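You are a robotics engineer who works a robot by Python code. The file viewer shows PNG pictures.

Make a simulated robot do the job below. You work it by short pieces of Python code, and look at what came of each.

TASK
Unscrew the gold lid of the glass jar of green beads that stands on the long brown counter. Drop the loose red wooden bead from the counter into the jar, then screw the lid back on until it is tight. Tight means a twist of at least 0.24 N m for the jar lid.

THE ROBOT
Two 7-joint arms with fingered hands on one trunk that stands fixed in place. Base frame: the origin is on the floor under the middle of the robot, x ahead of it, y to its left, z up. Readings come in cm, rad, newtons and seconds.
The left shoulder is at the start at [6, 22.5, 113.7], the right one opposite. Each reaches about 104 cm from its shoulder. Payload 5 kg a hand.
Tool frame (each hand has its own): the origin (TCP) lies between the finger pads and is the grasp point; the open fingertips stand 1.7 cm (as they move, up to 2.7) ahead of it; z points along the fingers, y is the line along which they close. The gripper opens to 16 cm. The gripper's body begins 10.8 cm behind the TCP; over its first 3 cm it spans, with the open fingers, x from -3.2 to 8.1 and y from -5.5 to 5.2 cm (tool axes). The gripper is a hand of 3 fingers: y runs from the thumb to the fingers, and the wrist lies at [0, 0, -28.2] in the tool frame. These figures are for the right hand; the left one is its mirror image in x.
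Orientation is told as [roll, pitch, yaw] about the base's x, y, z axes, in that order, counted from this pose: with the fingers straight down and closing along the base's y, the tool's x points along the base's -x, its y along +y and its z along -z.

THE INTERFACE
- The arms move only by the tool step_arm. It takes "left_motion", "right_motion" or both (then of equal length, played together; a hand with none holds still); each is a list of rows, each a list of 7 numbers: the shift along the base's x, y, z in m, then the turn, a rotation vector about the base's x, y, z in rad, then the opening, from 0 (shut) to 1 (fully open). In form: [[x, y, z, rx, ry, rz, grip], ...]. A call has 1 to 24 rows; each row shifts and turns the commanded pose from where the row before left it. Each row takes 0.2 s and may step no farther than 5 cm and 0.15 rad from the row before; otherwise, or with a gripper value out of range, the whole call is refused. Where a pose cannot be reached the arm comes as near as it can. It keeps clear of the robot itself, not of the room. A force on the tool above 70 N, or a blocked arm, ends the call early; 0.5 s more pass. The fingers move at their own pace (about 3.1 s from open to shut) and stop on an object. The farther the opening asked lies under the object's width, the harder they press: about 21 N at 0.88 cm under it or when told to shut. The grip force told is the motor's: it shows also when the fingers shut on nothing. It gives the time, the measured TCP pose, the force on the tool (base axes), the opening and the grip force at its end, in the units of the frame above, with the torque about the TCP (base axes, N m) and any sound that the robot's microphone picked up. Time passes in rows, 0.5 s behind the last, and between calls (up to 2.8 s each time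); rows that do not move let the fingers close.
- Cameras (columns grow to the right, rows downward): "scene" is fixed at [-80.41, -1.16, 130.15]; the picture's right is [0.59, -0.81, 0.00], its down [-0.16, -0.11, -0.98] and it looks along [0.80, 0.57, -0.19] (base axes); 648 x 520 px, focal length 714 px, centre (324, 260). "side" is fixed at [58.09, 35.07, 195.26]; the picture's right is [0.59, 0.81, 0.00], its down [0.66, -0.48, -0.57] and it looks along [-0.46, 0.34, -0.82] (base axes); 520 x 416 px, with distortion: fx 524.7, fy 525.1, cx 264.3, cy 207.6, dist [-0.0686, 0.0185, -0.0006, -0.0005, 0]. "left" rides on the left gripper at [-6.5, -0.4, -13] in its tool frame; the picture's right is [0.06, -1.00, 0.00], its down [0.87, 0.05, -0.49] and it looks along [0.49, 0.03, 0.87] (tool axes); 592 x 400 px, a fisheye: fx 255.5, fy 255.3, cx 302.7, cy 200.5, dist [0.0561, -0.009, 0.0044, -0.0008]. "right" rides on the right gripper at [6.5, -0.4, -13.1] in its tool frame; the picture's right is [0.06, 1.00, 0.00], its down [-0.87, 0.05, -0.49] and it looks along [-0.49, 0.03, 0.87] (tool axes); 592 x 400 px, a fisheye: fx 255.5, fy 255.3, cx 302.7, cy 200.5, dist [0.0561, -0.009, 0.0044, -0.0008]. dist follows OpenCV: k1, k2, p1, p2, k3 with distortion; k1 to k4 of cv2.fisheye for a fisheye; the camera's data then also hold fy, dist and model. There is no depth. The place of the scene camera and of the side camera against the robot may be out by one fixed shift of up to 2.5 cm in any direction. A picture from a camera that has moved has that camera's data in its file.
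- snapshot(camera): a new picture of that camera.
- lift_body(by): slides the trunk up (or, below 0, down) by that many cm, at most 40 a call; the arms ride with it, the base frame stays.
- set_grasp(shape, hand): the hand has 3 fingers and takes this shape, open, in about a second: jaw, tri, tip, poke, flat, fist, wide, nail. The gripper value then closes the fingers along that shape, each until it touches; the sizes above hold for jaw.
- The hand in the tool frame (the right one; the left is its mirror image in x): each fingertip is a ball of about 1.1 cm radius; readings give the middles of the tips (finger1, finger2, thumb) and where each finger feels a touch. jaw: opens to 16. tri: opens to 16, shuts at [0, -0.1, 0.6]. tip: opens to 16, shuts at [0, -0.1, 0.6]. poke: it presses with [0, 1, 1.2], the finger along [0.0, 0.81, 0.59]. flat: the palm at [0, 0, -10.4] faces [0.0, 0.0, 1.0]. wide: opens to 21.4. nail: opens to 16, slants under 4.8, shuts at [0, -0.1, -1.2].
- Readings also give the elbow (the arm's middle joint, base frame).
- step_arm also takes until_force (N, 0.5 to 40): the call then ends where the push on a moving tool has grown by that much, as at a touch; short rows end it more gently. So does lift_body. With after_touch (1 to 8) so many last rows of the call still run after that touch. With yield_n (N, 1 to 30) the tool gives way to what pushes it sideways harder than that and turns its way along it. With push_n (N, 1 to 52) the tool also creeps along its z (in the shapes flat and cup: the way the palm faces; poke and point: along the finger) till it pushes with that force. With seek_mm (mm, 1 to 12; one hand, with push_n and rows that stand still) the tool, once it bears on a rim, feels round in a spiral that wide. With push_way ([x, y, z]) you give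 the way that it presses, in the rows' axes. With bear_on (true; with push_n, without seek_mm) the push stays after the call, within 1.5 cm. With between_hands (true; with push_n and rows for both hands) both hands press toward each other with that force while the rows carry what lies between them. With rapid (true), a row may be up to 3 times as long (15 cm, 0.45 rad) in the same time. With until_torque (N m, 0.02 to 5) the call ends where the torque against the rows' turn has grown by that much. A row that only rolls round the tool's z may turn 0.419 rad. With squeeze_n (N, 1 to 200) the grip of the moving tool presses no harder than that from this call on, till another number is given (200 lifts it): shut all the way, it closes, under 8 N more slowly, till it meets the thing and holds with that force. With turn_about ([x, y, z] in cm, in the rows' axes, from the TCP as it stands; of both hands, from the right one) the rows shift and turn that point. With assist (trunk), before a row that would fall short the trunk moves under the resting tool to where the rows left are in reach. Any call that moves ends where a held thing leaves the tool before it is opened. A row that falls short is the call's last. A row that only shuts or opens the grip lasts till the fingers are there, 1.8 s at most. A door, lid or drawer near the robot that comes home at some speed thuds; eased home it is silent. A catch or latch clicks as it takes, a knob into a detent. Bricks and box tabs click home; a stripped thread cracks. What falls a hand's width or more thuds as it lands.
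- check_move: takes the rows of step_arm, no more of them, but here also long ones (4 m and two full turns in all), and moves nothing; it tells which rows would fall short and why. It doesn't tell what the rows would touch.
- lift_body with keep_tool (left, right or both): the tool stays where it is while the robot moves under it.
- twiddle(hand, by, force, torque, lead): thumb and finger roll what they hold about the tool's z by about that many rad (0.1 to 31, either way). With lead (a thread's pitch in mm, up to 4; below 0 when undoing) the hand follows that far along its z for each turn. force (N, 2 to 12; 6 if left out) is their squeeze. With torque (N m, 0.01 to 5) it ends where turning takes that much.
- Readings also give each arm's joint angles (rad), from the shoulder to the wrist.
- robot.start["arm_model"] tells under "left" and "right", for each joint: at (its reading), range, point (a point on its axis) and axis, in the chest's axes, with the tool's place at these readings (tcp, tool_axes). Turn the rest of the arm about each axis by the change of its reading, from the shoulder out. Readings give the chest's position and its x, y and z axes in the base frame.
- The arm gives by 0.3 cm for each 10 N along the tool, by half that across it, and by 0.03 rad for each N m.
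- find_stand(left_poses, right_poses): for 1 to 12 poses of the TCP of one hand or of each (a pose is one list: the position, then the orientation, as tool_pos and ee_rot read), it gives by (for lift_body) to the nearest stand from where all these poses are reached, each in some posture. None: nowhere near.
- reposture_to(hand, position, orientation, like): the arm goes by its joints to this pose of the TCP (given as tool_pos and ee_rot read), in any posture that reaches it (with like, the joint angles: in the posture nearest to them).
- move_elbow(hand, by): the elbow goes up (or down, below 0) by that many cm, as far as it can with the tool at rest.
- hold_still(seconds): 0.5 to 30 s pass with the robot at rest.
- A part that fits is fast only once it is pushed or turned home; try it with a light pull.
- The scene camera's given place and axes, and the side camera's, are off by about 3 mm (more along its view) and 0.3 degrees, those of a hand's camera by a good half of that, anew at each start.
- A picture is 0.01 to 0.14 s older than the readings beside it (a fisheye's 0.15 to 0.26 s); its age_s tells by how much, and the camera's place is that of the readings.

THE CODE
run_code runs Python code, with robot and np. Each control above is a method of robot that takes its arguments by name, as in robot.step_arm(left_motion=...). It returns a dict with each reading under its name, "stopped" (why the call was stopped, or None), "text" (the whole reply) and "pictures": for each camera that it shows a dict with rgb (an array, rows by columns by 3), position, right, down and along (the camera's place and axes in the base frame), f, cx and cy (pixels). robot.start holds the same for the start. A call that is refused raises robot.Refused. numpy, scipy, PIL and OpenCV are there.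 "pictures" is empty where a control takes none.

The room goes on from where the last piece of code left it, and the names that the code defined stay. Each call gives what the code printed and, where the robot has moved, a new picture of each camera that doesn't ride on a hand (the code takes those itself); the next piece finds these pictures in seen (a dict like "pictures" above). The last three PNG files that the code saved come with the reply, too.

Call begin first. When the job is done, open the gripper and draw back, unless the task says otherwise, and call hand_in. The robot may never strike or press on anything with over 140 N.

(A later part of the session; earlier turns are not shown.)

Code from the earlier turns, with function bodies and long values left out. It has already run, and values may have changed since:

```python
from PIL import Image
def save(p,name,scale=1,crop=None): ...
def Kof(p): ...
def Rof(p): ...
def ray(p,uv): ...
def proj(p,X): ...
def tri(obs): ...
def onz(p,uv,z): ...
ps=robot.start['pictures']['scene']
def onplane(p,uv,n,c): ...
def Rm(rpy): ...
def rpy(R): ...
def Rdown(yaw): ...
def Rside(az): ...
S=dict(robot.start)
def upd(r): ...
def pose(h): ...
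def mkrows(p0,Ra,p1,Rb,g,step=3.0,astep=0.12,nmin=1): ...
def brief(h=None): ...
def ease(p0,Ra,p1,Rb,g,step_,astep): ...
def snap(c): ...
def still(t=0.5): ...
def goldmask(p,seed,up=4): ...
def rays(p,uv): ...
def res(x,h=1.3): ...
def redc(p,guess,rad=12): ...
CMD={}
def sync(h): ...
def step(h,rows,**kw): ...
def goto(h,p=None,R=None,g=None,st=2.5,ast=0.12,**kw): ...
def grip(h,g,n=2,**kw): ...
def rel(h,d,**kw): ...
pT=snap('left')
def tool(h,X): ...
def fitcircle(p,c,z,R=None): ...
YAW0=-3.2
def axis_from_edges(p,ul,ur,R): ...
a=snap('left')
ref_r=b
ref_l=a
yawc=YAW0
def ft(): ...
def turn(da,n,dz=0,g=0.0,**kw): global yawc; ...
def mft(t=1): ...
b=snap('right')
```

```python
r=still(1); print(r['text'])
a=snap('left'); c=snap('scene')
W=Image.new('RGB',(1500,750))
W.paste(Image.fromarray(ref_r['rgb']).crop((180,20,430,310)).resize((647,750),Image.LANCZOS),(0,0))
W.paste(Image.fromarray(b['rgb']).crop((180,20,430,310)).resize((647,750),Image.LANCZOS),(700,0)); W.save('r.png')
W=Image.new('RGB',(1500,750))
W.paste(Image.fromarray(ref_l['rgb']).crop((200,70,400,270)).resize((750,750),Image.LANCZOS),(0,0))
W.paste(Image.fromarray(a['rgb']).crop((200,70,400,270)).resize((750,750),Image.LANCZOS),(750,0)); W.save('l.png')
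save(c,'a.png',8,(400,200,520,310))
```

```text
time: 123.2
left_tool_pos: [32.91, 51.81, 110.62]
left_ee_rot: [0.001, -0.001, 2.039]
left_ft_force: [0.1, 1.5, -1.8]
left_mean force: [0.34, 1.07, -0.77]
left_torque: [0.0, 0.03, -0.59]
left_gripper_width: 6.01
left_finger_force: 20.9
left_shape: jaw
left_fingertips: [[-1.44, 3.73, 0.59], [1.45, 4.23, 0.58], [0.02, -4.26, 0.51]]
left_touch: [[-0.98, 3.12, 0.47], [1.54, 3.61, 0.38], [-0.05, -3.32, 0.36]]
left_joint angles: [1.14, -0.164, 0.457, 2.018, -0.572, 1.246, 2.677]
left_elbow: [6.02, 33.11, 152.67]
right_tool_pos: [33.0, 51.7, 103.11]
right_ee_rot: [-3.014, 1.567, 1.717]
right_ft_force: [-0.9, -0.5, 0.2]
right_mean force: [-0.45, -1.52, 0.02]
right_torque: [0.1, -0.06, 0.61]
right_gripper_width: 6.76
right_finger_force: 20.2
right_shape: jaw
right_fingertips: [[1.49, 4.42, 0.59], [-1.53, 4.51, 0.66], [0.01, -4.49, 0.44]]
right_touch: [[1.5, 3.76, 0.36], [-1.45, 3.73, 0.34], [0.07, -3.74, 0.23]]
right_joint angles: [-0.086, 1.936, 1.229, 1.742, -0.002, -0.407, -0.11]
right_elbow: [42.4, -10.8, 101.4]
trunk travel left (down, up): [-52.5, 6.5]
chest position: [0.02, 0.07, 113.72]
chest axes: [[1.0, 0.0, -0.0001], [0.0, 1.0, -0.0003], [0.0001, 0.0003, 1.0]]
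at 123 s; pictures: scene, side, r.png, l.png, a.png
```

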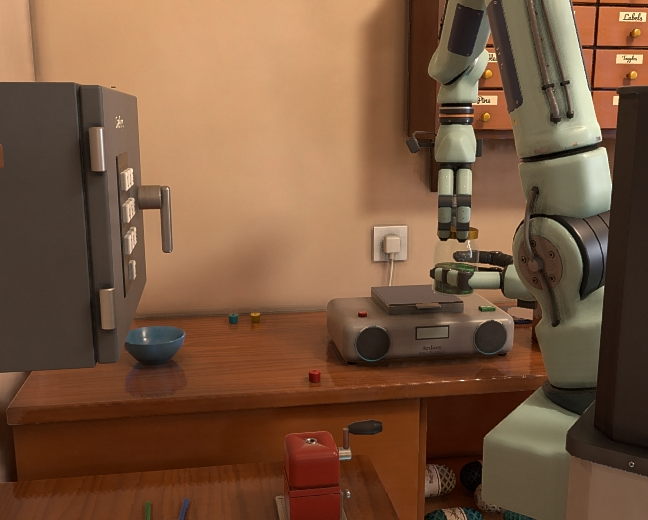

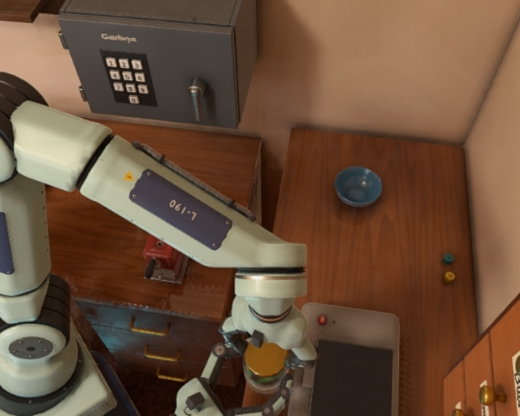

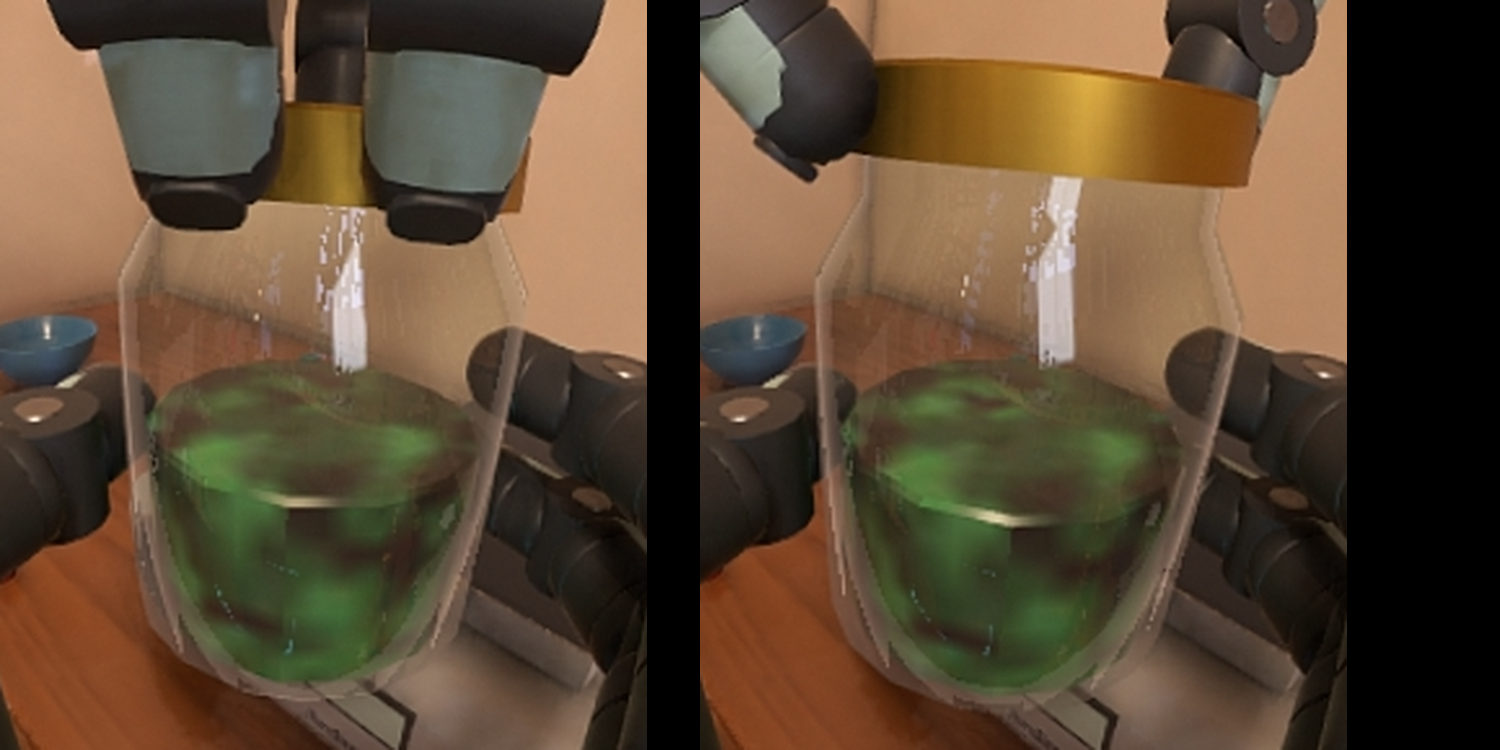

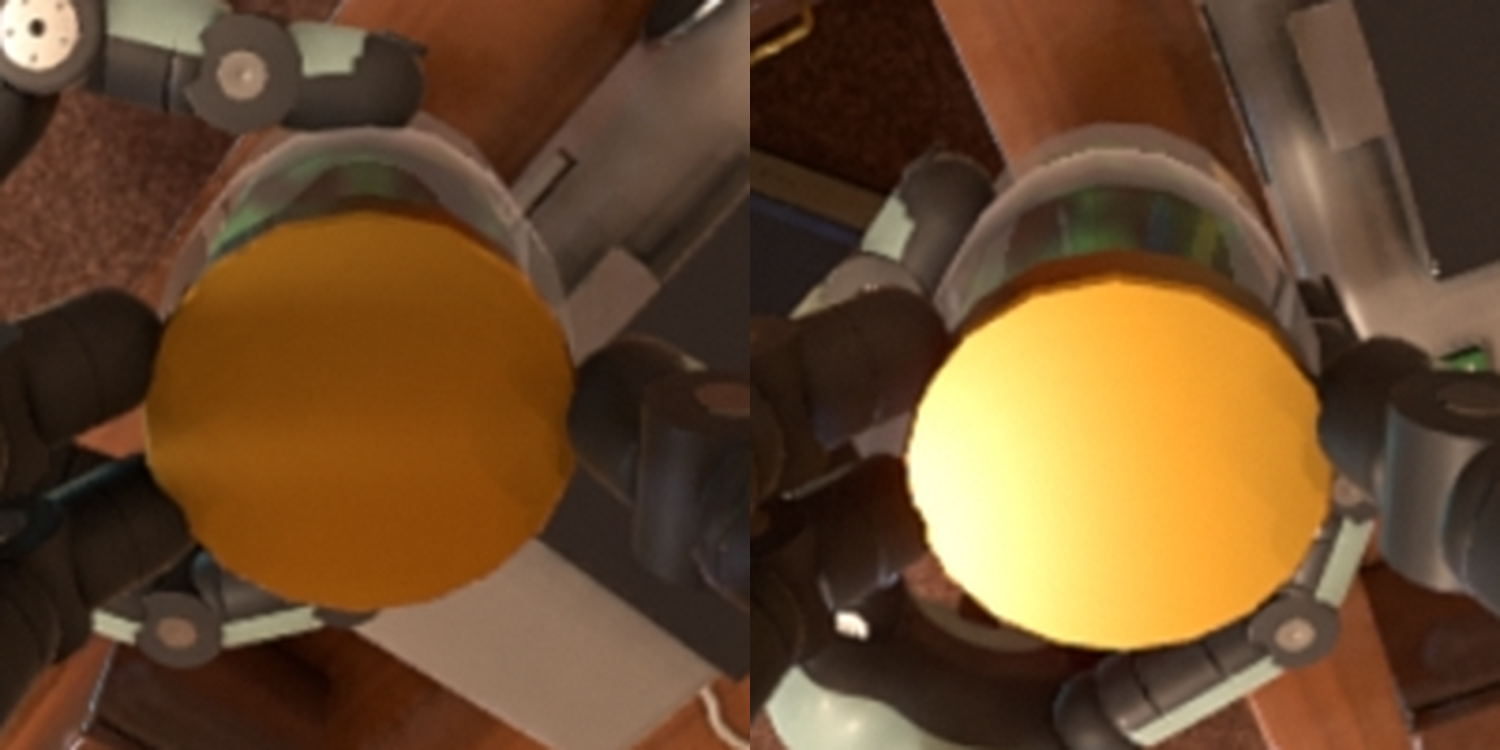

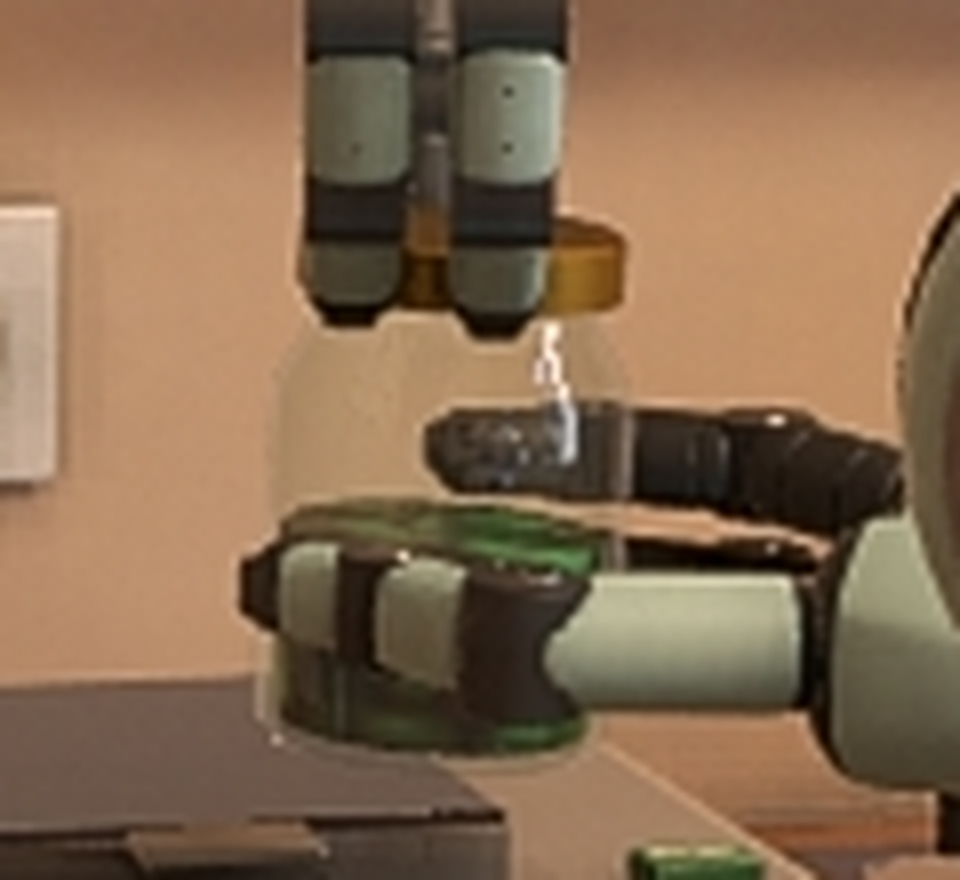

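```python
for i in range(6):
    turn(-0.025,1); 
    if S['left_torque'][2]>-0.07: break
mft()
for i in range(4):
    step('left',[[0,0,0.0008,0,0,0,0.0]]); ft(); f=mft()
    if f[2]<-6: break
b=snap('right'); save(b,'r.png',2)
```

```text
yawc 2.01 L [ 33.08  51.8  110.65] [0.002 0.    2.018] F [-0.2, 1.3, -0.5] T [-0.02, 0.06, -0.36] w 6.01 | R [33.06, 51.7, 103.07] F [0.0, -1.9, 0.6] T [0.11, -0.06, 0.37] w 6.77 j7 2.66
yawc 1.99 L [ 33.09  51.84 110.69] [0.004 0.    2.001] F [1.5, 2.0, -0.3] T [0.02, 0.03, -0.17] w 6.03 | R [33.05, 51.72, 103.1] F [-1.3, -0.7, 0.7] T [0.1, -0.05, 0.19] w 6.77 j7 2.644
yawc 1.96 L [ 33.09  51.81 110.43] [ 0.004 -0.002  1.982] F [-0.1, 0.8, -0.5] T [0.03, 0.0, -0.07] w 5.97 | R [33.04, 51.72, 103.07] F [-1.4, -0.2, -0.3] T [0.1, -0.07, 0.06] w 6.77 j7 2.625
yawc 1.94 L [ 33.08  51.77 110.63] [0.003 0.005 1.955] F [0.4, 1.1, -0.7] T [0.02, 0.01, 0.02] w 5.97 | R [33.05, 51.7, 103.09] F [-1.0, -1.5, 0.1] T [0.09, -0.02, 0.02] w 6.77 j7 2.59
   mean L [0.28, 1.08, -0.17] R [-0.2, -0.89, 0.15] TL [0.01, 0.05, 0.0] TR [0.06, 0.01, -0.01] cmd [ 33.     52.    110.158]
yawc 1.94 L [ 33.03  51.77 110.58] [0.003 0.005 1.955] F [0.1, 1.3, -0.6] T [0.01, -0.03, -0.02] w 5.97 | R [33.03, 51.72, 103.1] F [-0.7, -0.2, -1.0] T [0.08, -0.05, -0.01] w 6.77 j7 2.587
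   mean L [1.05, 0.93, -0.18] R [-0.91, -0.81, -0.09] TL [0.0, 0.04, 0.02] TR [0.13, -0.06, -0.01] cmd [ 33.     52.    110.238]
yawc 1.94 L [ 33.05  51.81 110.63] [0.003 0.005 1.955] F [1.2, 0.8, -0.1] T [0.01, -0.01, -0.04] w 5.97 | R [33.05, 51.72, 103.09] F [-0.4, -0.3, -0.1] T [0.04, -0.07, -0.03] w 6.77 j7 2.587
   mean L [0.87, 0.74, -0.45] R [-0.73, -0.32, 0.02] TL [0.0, -0.03, -0.01] TR [0.09, -0.07, 0.0] cmd [ 33.     52.    110.318]
yawc 1.94 L [ 32.98  52.04 110.7 ] [0.003 0.005 1.955] F [1.1, 0.3, -0.2] T [0.01, 0.0, 0.01] w 5.97 | R [33.02, 51.73, 103.1] F [-1.6, -0.4, 0.3] T [0.08, -0.08, -0.03] w 6.77 j7 2.583
   mean L [0.93, 0.8, -0.39] R [-1.0, -0.52, 0.15] TL [0.0, -0.02, 0.0] TR [0.1, -0.11, 0.02] cmd [ 33.     52.    110.398]
yawc 1.94 L [ 33.11  51.83 110.93] [0.003 0.005 1.955] F [1.4, 0.9, 0.0] T [0.03, 0.02, 0.02] w 5.97 | R [33.05, 51.71, 103.1] F [-0.8, -1.2, -0.4] T [0.08, -0.07, 0.02] w 6.77 j7 2.583
   mean L [0.82, 0.48, -0.24] R [-0.48, -0.88, 0.01] TL [0.0, -0.03, -0.01] TR [0.12, -0.06, 0.0] cmd [ 33.     52.    110.478]
at 132 s; pictures: scene, side, r.png
```

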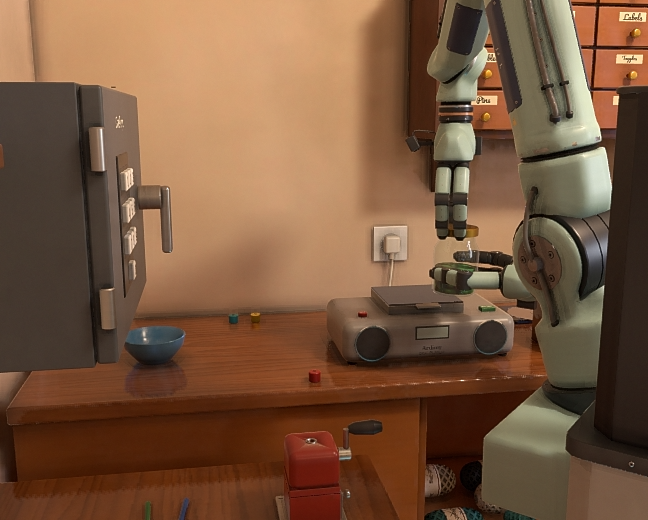

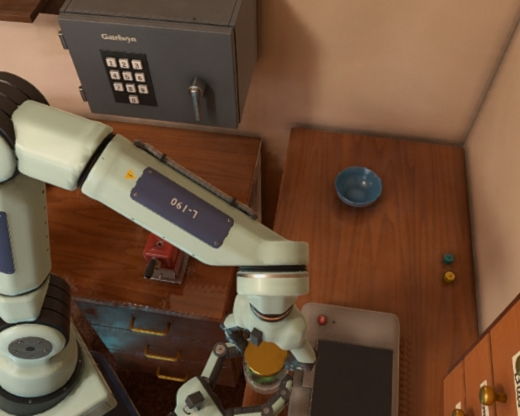

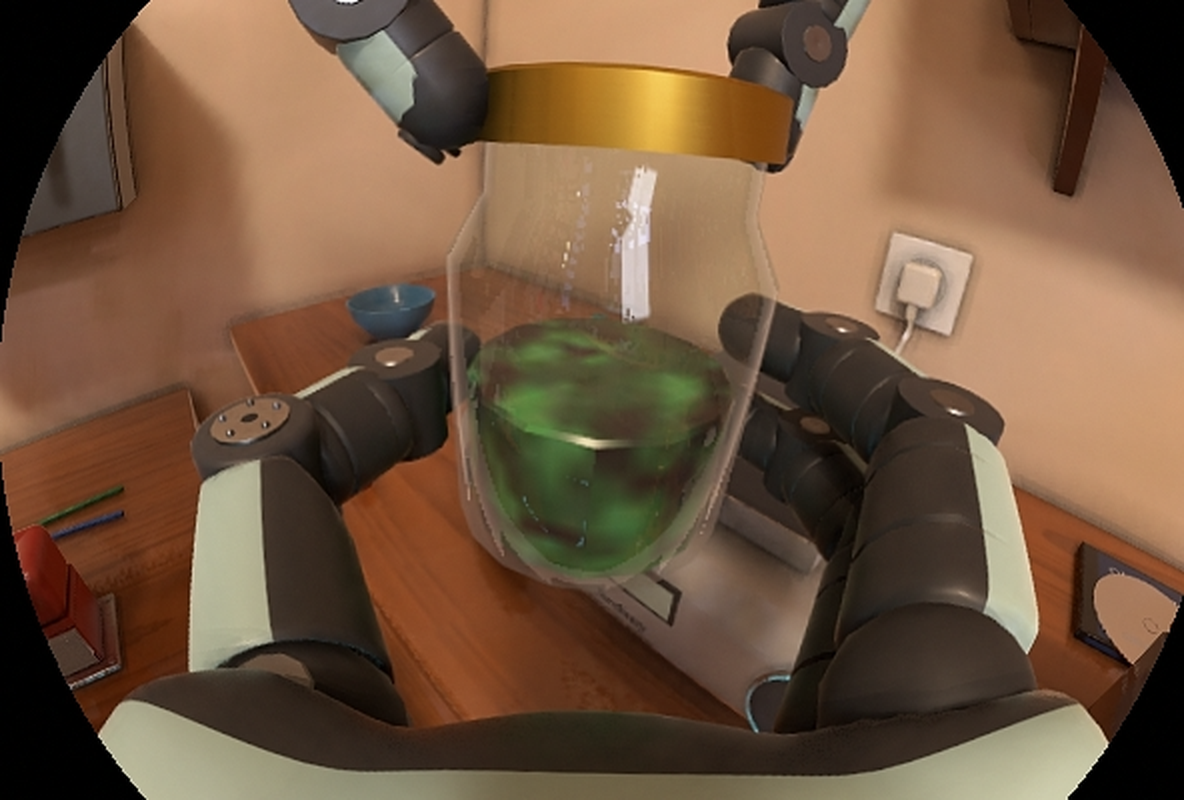

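```python
for i in range(3):
    step('left',[[0,0,0.001,0,0,0,0.0]]*3); ft(); f=mft()
    if f[2]<-5: break
b=snap('right'); save(b,'r.png',2)
a=snap('left'); save(a,'l.png',2)
print(S['left_fingertips'],S['left_touch'],S['right_fingertips'],S['right_touch'])
```

```text
yawc 1.94 L [ 33.1   51.77 111.36] [0.003 0.005 1.955] F [0.8, 0.2, -0.7] T [-0.01, -0.01, 0.01] w 5.97 | R [33.13, 51.8, 103.07] F [0.3, 0.5, 0.1] T [0.0, -0.04, -0.02] w 6.77 j7 2.576
   mean L [0.0, 0.07, 0.03] R [0.16, -0.01, -0.14] TL [-0.01, 0.02, 0.01] TR [0.02, -0.01, 0.0] cmd [ 33.     52.    110.778]
yawc 1.94 L [ 32.94  51.73 111.4 ] [0.003 0.005 1.955] F [-0.2, 0.7, 0.7] T [-0.01, 0.04, -0.01] w 5.97 | R [33.12, 51.79, 103.08] F [-0.5, -0.2, -0.4] T [0.01, 0.0, 0.01] w 6.77 j7 2.571
   mean L [0.07, -0.18, -0.12] R [0.1, 0.22, -0.03] TL [0.03, 0.01, -0.03] TR [0.02, 0.06, 0.01] cmd [ 33.     52.    111.078]
yawc 1.94 L [ 33.14  51.84 111.73] [0.003 0.005 1.957] F [-0.3, 0.2, 0.0] T [0.0, 0.01, 0.01] w 5.97 | R [33.12, 51.8, 103.07] F [-0.1, -0.2, -0.9] T [0.04, -0.02, 0.01] w 6.77 j7 2.569
   mean L [-0.06, -0.12, -0.17] R [0.18, -0.23, -0.09] TL [0.0, 0.01, 0.0] TR [0.03, -0.01, 0.01] cmd [ 33.     52.    111.378]
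[[-1.44, 3.73, 0.59], [1.49, 4.32, 0.45], [-0.03, -4.09, 0.43]] [[-0.99, 3.11, 0.43], [1.49, 3.63, 0.26], [-0.02, -3.29, 0.35]] [[1.49, 4.42, 0.59], [-1.53, 4.51, 0.66], [-0.02, -4.5, 0.49]] [[1.49, 3.66, 0.36], [-1.45, 3.68, 0.32], [0.1, -3.76, 0.24]]
at 138 s; pictures: scene, side, r.png, l.png
```

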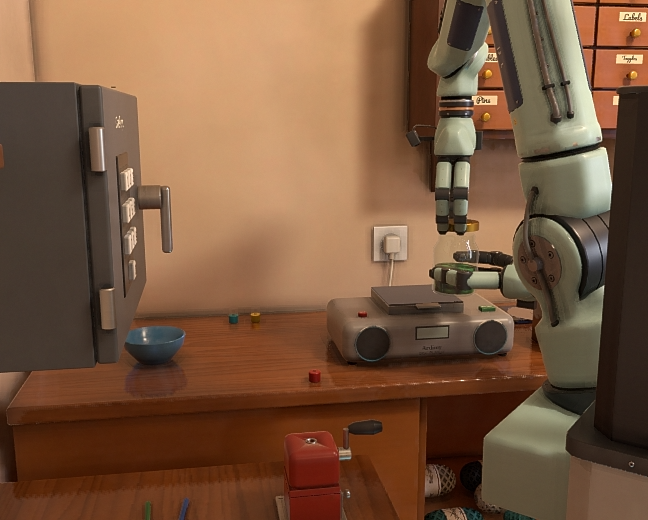

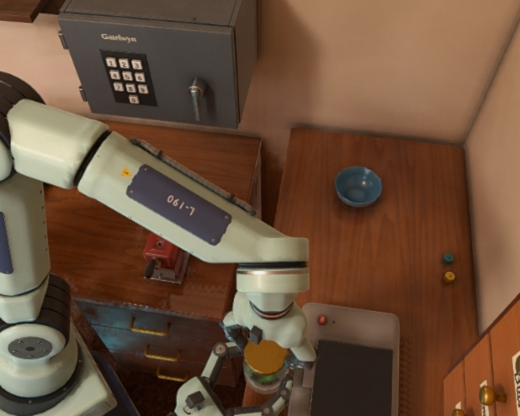

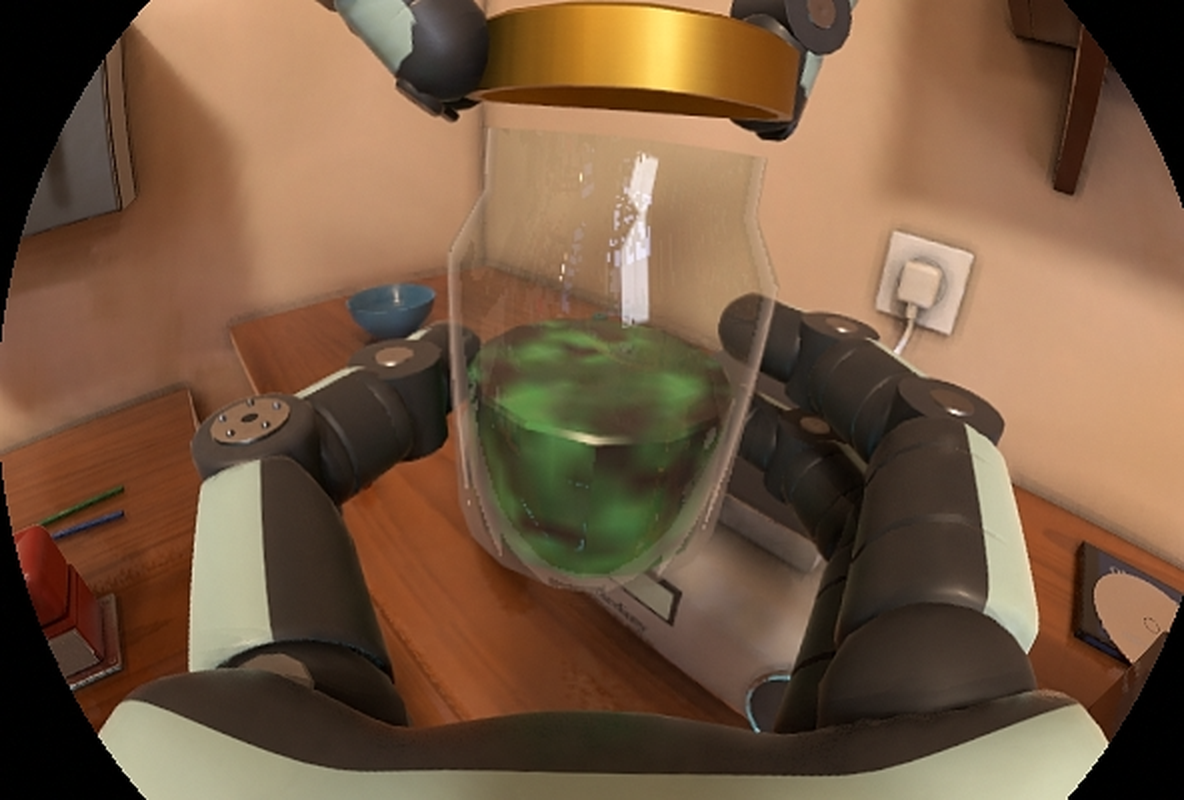

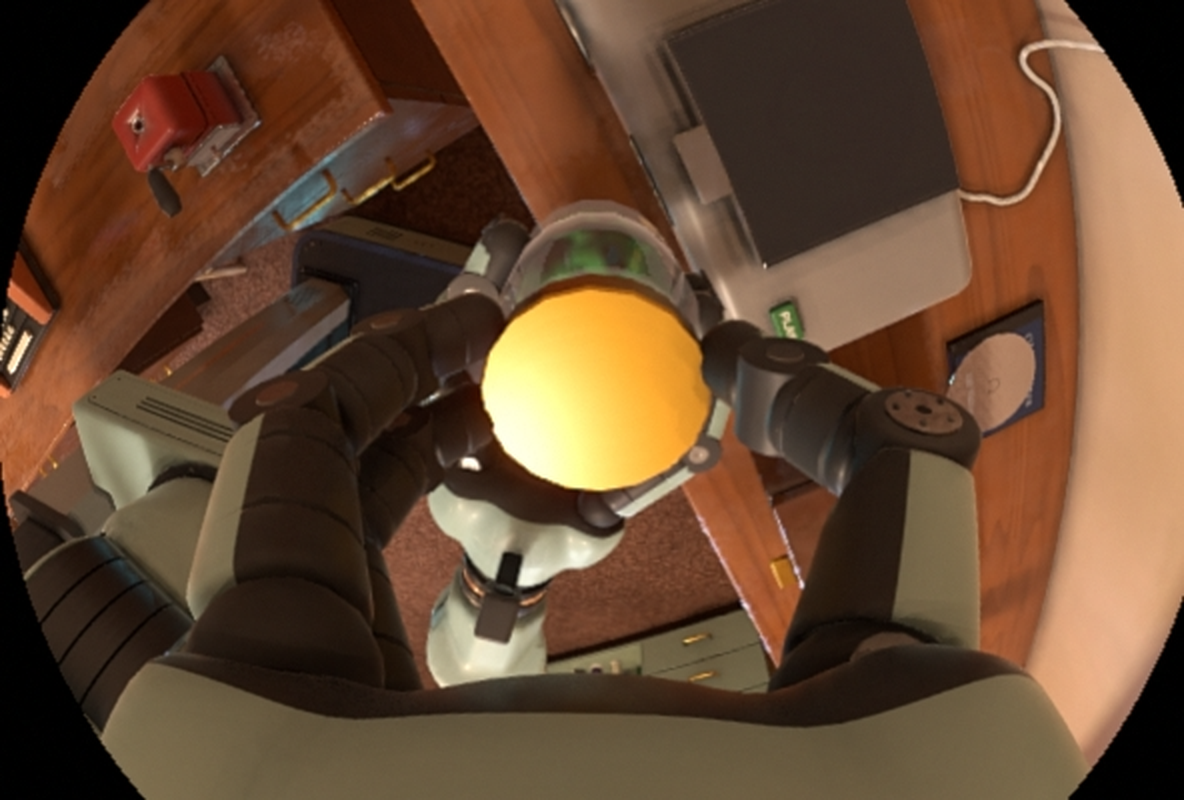

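```python
OFF=(CMD['left'][0].copy(),CMD['left'][1].copy())
rel('left',[0,0,5],st=1.5)
goto('left',[20,76,112],Rdown(0.9),st=2.5)
goto('left',[17,86,100],Rdown(0.0),st=2.5)
goto('left',[17,86,87.3],st=2); still(); brief()
a=snap('left'); c=snap('scene'); save(a,'l.png',2); save(c,'a.png',8,(190,300,310,400))
b=snap('right'); save(b,'r.png',2)
```

```text
left t 147.4 pos [17.15, 85.88, 87.66] rot [-0.003, 0.003, 0.02] F [-0.8, -0.1, -0.7] T [0.03, 0.04, -0.03] w 5.99 gf 21.3 j [1.48, 0.583, 0.157, 1.323, -0.489, 1.065, 0.04]
right t 147.4 pos [33.12, 51.81, 103.07] rot [-1.75, 1.568, 2.966] F [-0.3, -0.9, -1.4] T [0.01, 0.0, -0.01] w 6.76 gf 21.3 j [-0.087, 1.941, 1.23, 1.749, 0.005, -0.44, -0.105]
at 147 s; pictures: scene, side, l.png, a.png, r.png
```

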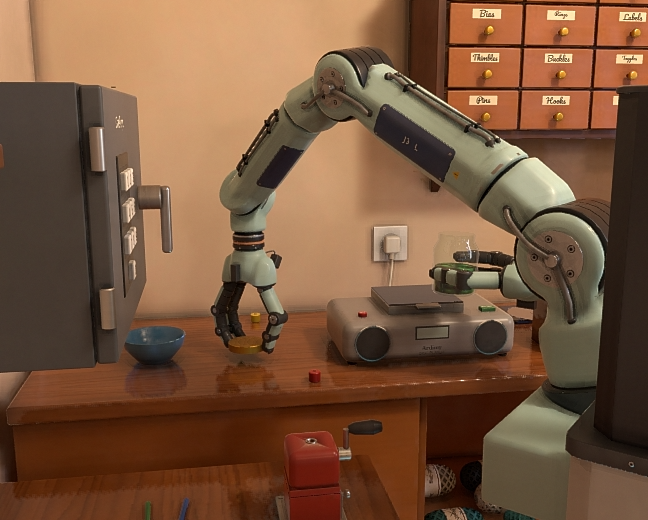

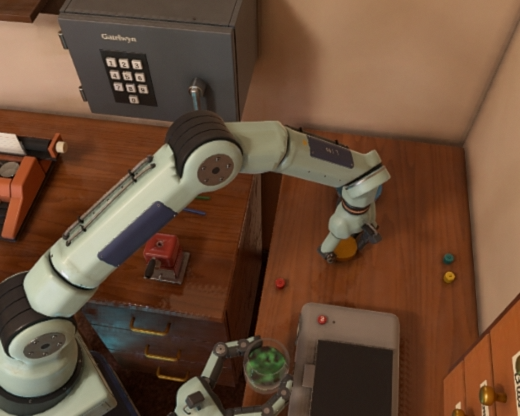

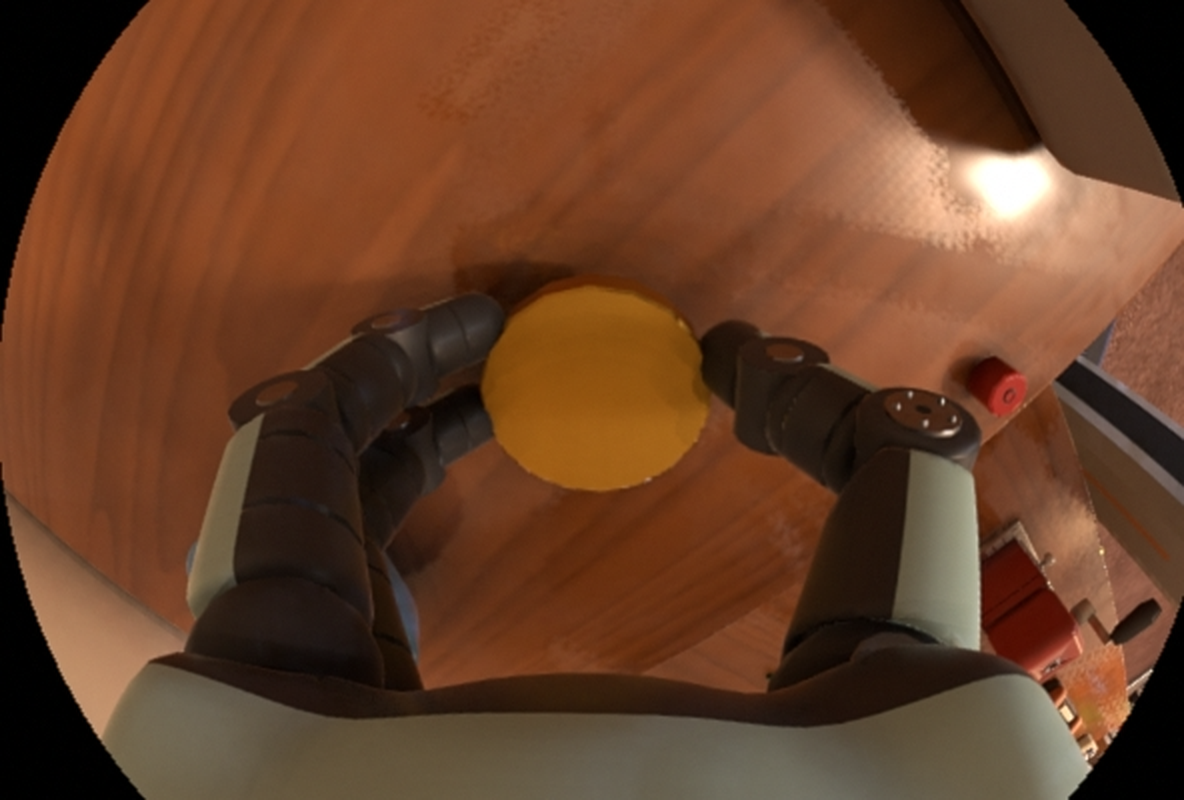

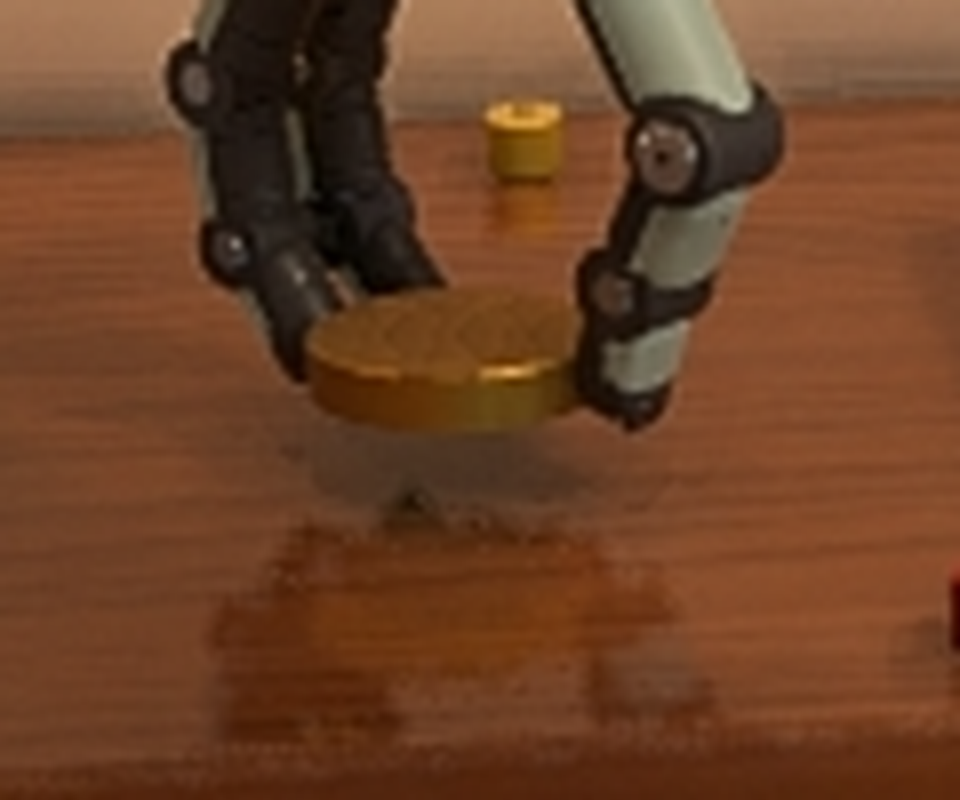

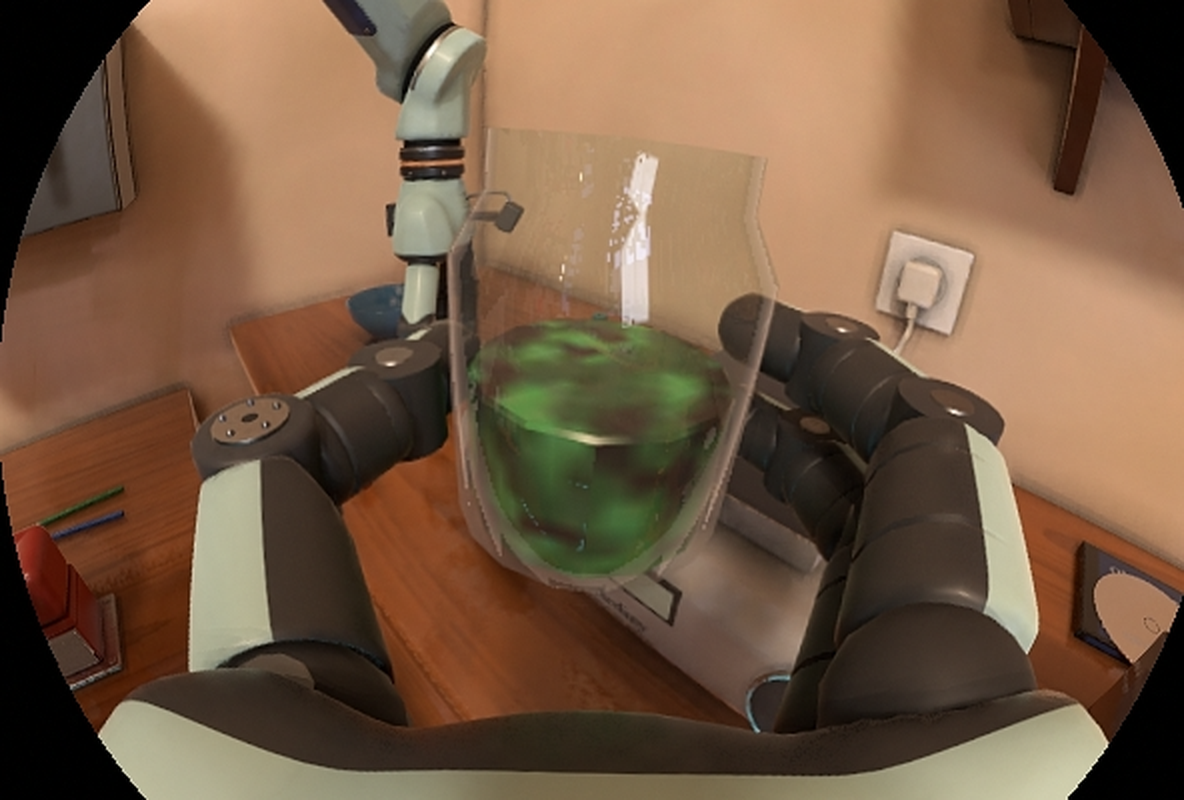

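```python
r=step('left',[[0,0,-0.0012,0,0,0,0.0]]*20,until_force=2.5); brief('left'); print(S['left_touch'])
step('left',[[0,0,0.0008,0,0,0,0.0]])
step('left',[[0,0,0,0,0,0,g] for g in (0.34,0.38,0.41,0.44,0.5,0.58)]); brief('left')
LV=[snap('left')]
rel('left',[0,0,7],st=1.5); still(); LV.append(snap('left')); save(LV[-1],'l.png',2); brief('left')
goto('left',[14.3,69,100],Rdown(0.8),st=2.5); still(); brief('left')
BV=[snap('left')]; save(BV[-1],'l2.png',2)
```

```text
STOPPED: stopped in row 19 (left hand): the force on the tool changed by as much as was asked; the commanded pose now lies on the row's line, as far along as the tool got
left t 151.6 pos [17.01, 85.73, 85.89] rot [0.002, 0.005, 0.028] F [-0.1, -0.2, -0.4] T [0.03, 0.01, -0.05] w 5.99 gf 20.7 j [1.477, 0.606, 0.148, 1.335, -0.476, 1.019, 0.065]
[[-1.05, 3.16, 0.41], [1.48, 3.62, 0.25], [0.0, -3.32, 0.28]]
left t 154.7 pos [16.98, 85.77, 85.92] rot [-0.001, 0.004, 0.003] F [0.3, -0.6, 0.5] T [0.0, -0.03, -0.01] w 9.22 gf 0.1 j [1.48, 0.606, 0.154, 1.333, -0.482, 1.023, 0.038]
left t 157.0 pos [17.06, 85.8, 92.9] rot [-0.001, 0.004, 0.003] F [-0.2, -0.4, -0.4] T [0.02, 0.0, 0.02] w 9.23 gf 0.0 j [1.468, 0.506, 0.143, 1.312, -0.492, 1.164, -0.028]
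left t 159.9 pos [14.42, 69.0, 99.89] rot [-0.007, -0.002, 0.776] F [-0.2, 0.0, 0.1] T [0.05, -0.04, -0.02] w 9.23 gf 0.1 j [1.368, 0.045, 0.009, 1.936, -0.346, 0.958, 0.78]
at 160 s; pictures: scene, side, l.png, l2.png
```

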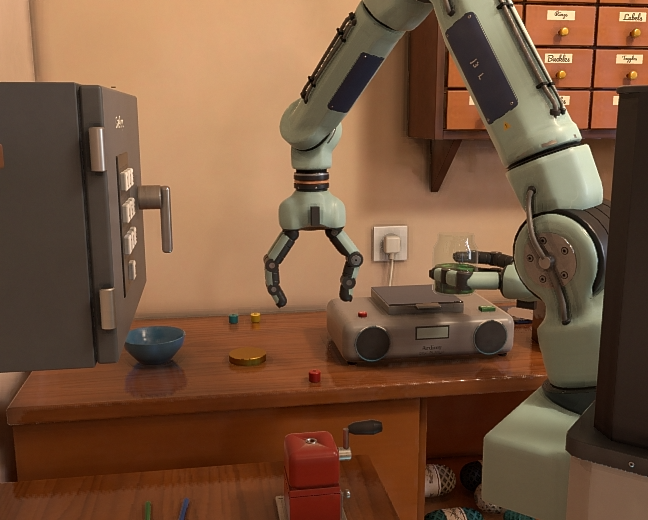

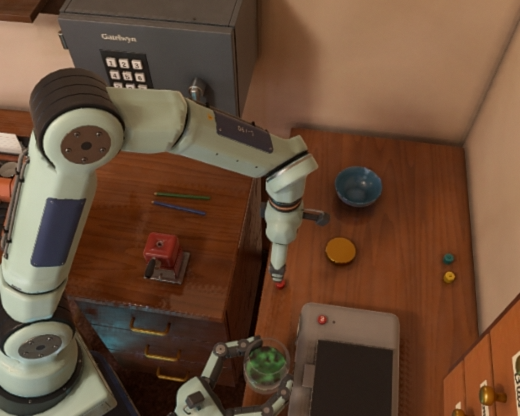

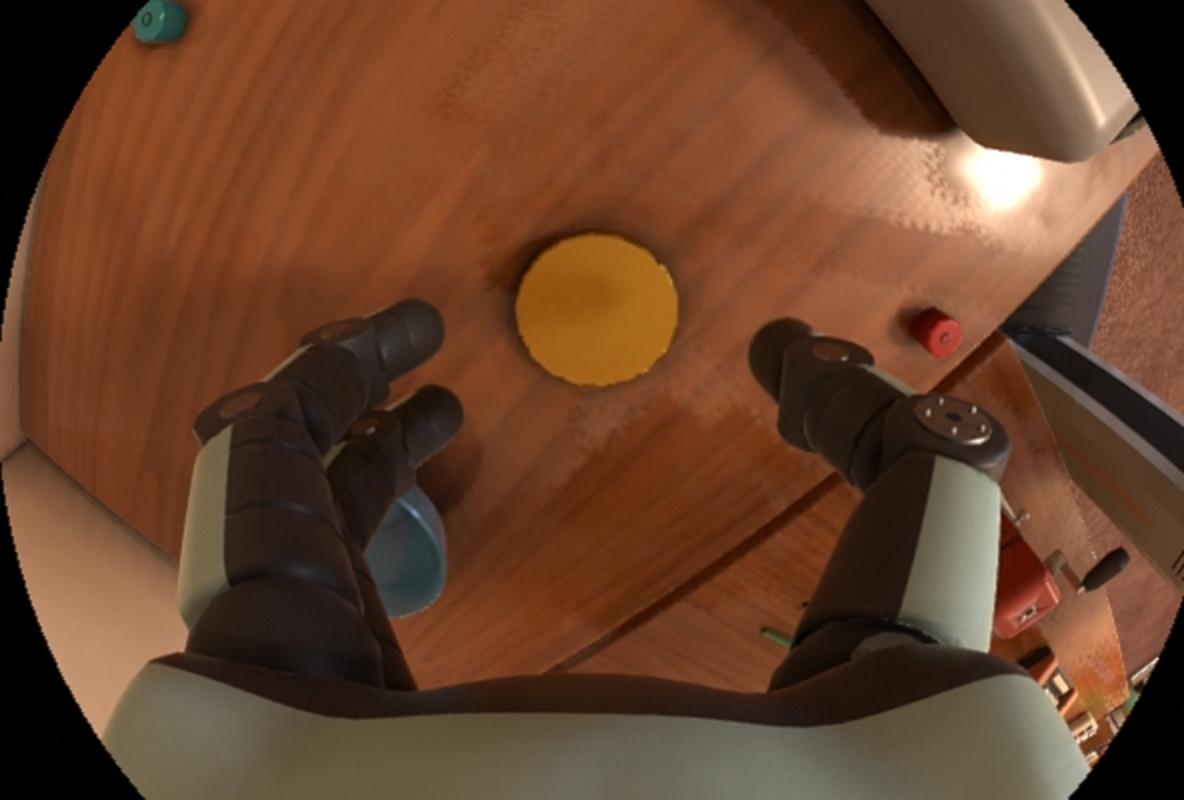

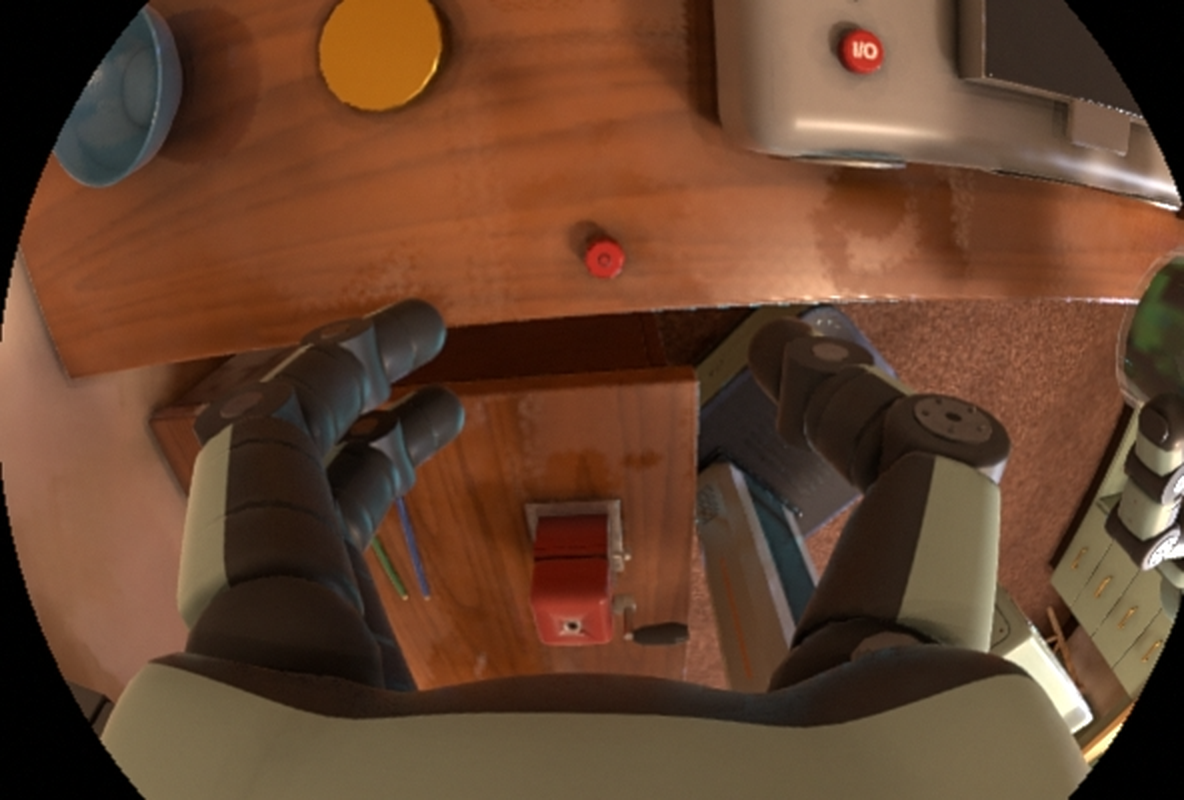

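```python
ob=[(BV[0],(604.5/2-0.25,259.5/2-0.25)),(LV[1],(945/2-0.25,338/2-0.25)),(pT,(932.5/2-0.25,36/2-0.25))]
print(tri(ob)); 
for p,uv in ob: print(onz(p,uv,86.1))
bead=onz(*ob[0],86.1)
goto('left',[bead[0],bead[1],90.5],Rdown(0.8),g=0.3,st=2); grip('left',0.3); still(); brief('left')
a=snap('left'); BV.append(a); save(a,'l.png',4,(150,70,450,290))
```

```text
(array([14.45 , 68.864, 85.061]), [0.06973138202046382, 0.04466419972009684, 0.10549426259425021])
[14.566 69.032 86.1  ]
[14.869 69.642 86.1  ]
[14.886 69.554 86.1  ]
left t 162.7 pos [14.75, 69.06, 90.57] rot [-0.007, 0.0, 0.775] F [0.2, -0.7, -1.5] T [0.01, -0.02, 0.01] w 4.86 gf 0.1 j [1.414, 0.213, 0.051, 1.995, -0.312, 0.693, 0.897]
at 163 s; pictures: scene, side, l.png
```

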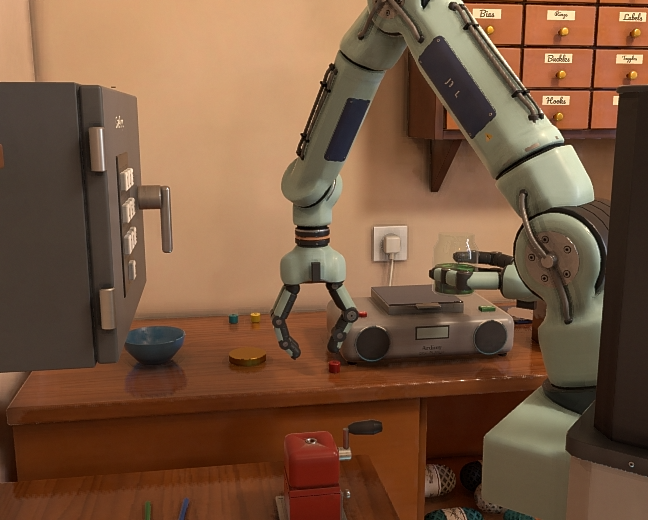

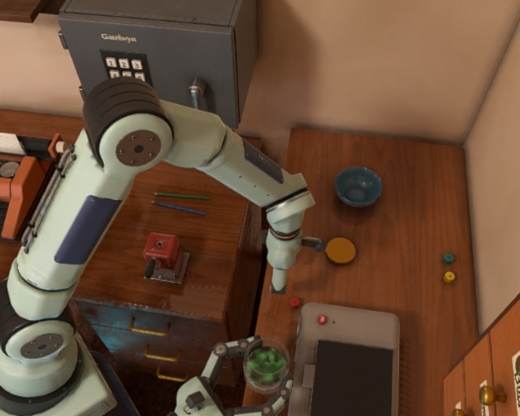

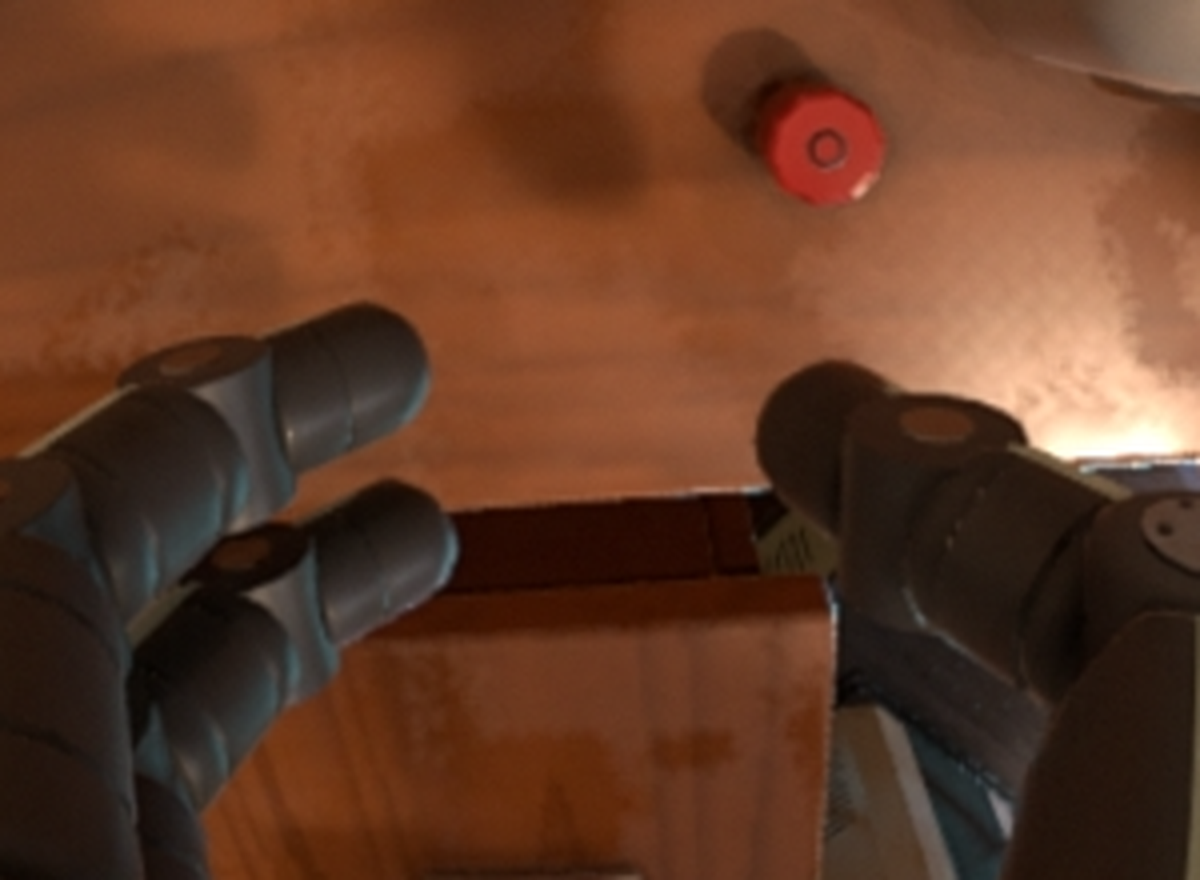

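```python
still(2); a2=snap('left'); save(a2,'l.png',2)
uv=(150+827/4-0.4,70+148/4-0.4)
bead=onz(a,uv,85.9); print(bead, redc(a,bead,22), redc(a2,bead,22))
print(tri([(a,uv),(seen['scene'],(334.5,364))]))
print('old by scene',onz(ps,(314.5,372),85.9),'new by scene',onz(seen['scene'],(334.5,363),85.9))
c=snap('scene'); save(c,'a.png',8,(270,300,390,400)); save(snap('right'),'r.png',2)
```

```text
[20.247 68.802 85.9  ] (array([356.373, 106.212]), np.int64(241)) (array([356.094, 106.665]), np.int64(266))
(array([20.191, 69.088, 86.896]), [0.03801908190960107, 0.038019081909599836])
old by scene [16.894 71.179 85.9  ] new by scene [22.916 71.038 85.9  ]
at 165 s; pictures: scene, side, l.png, a.png, r.png
```

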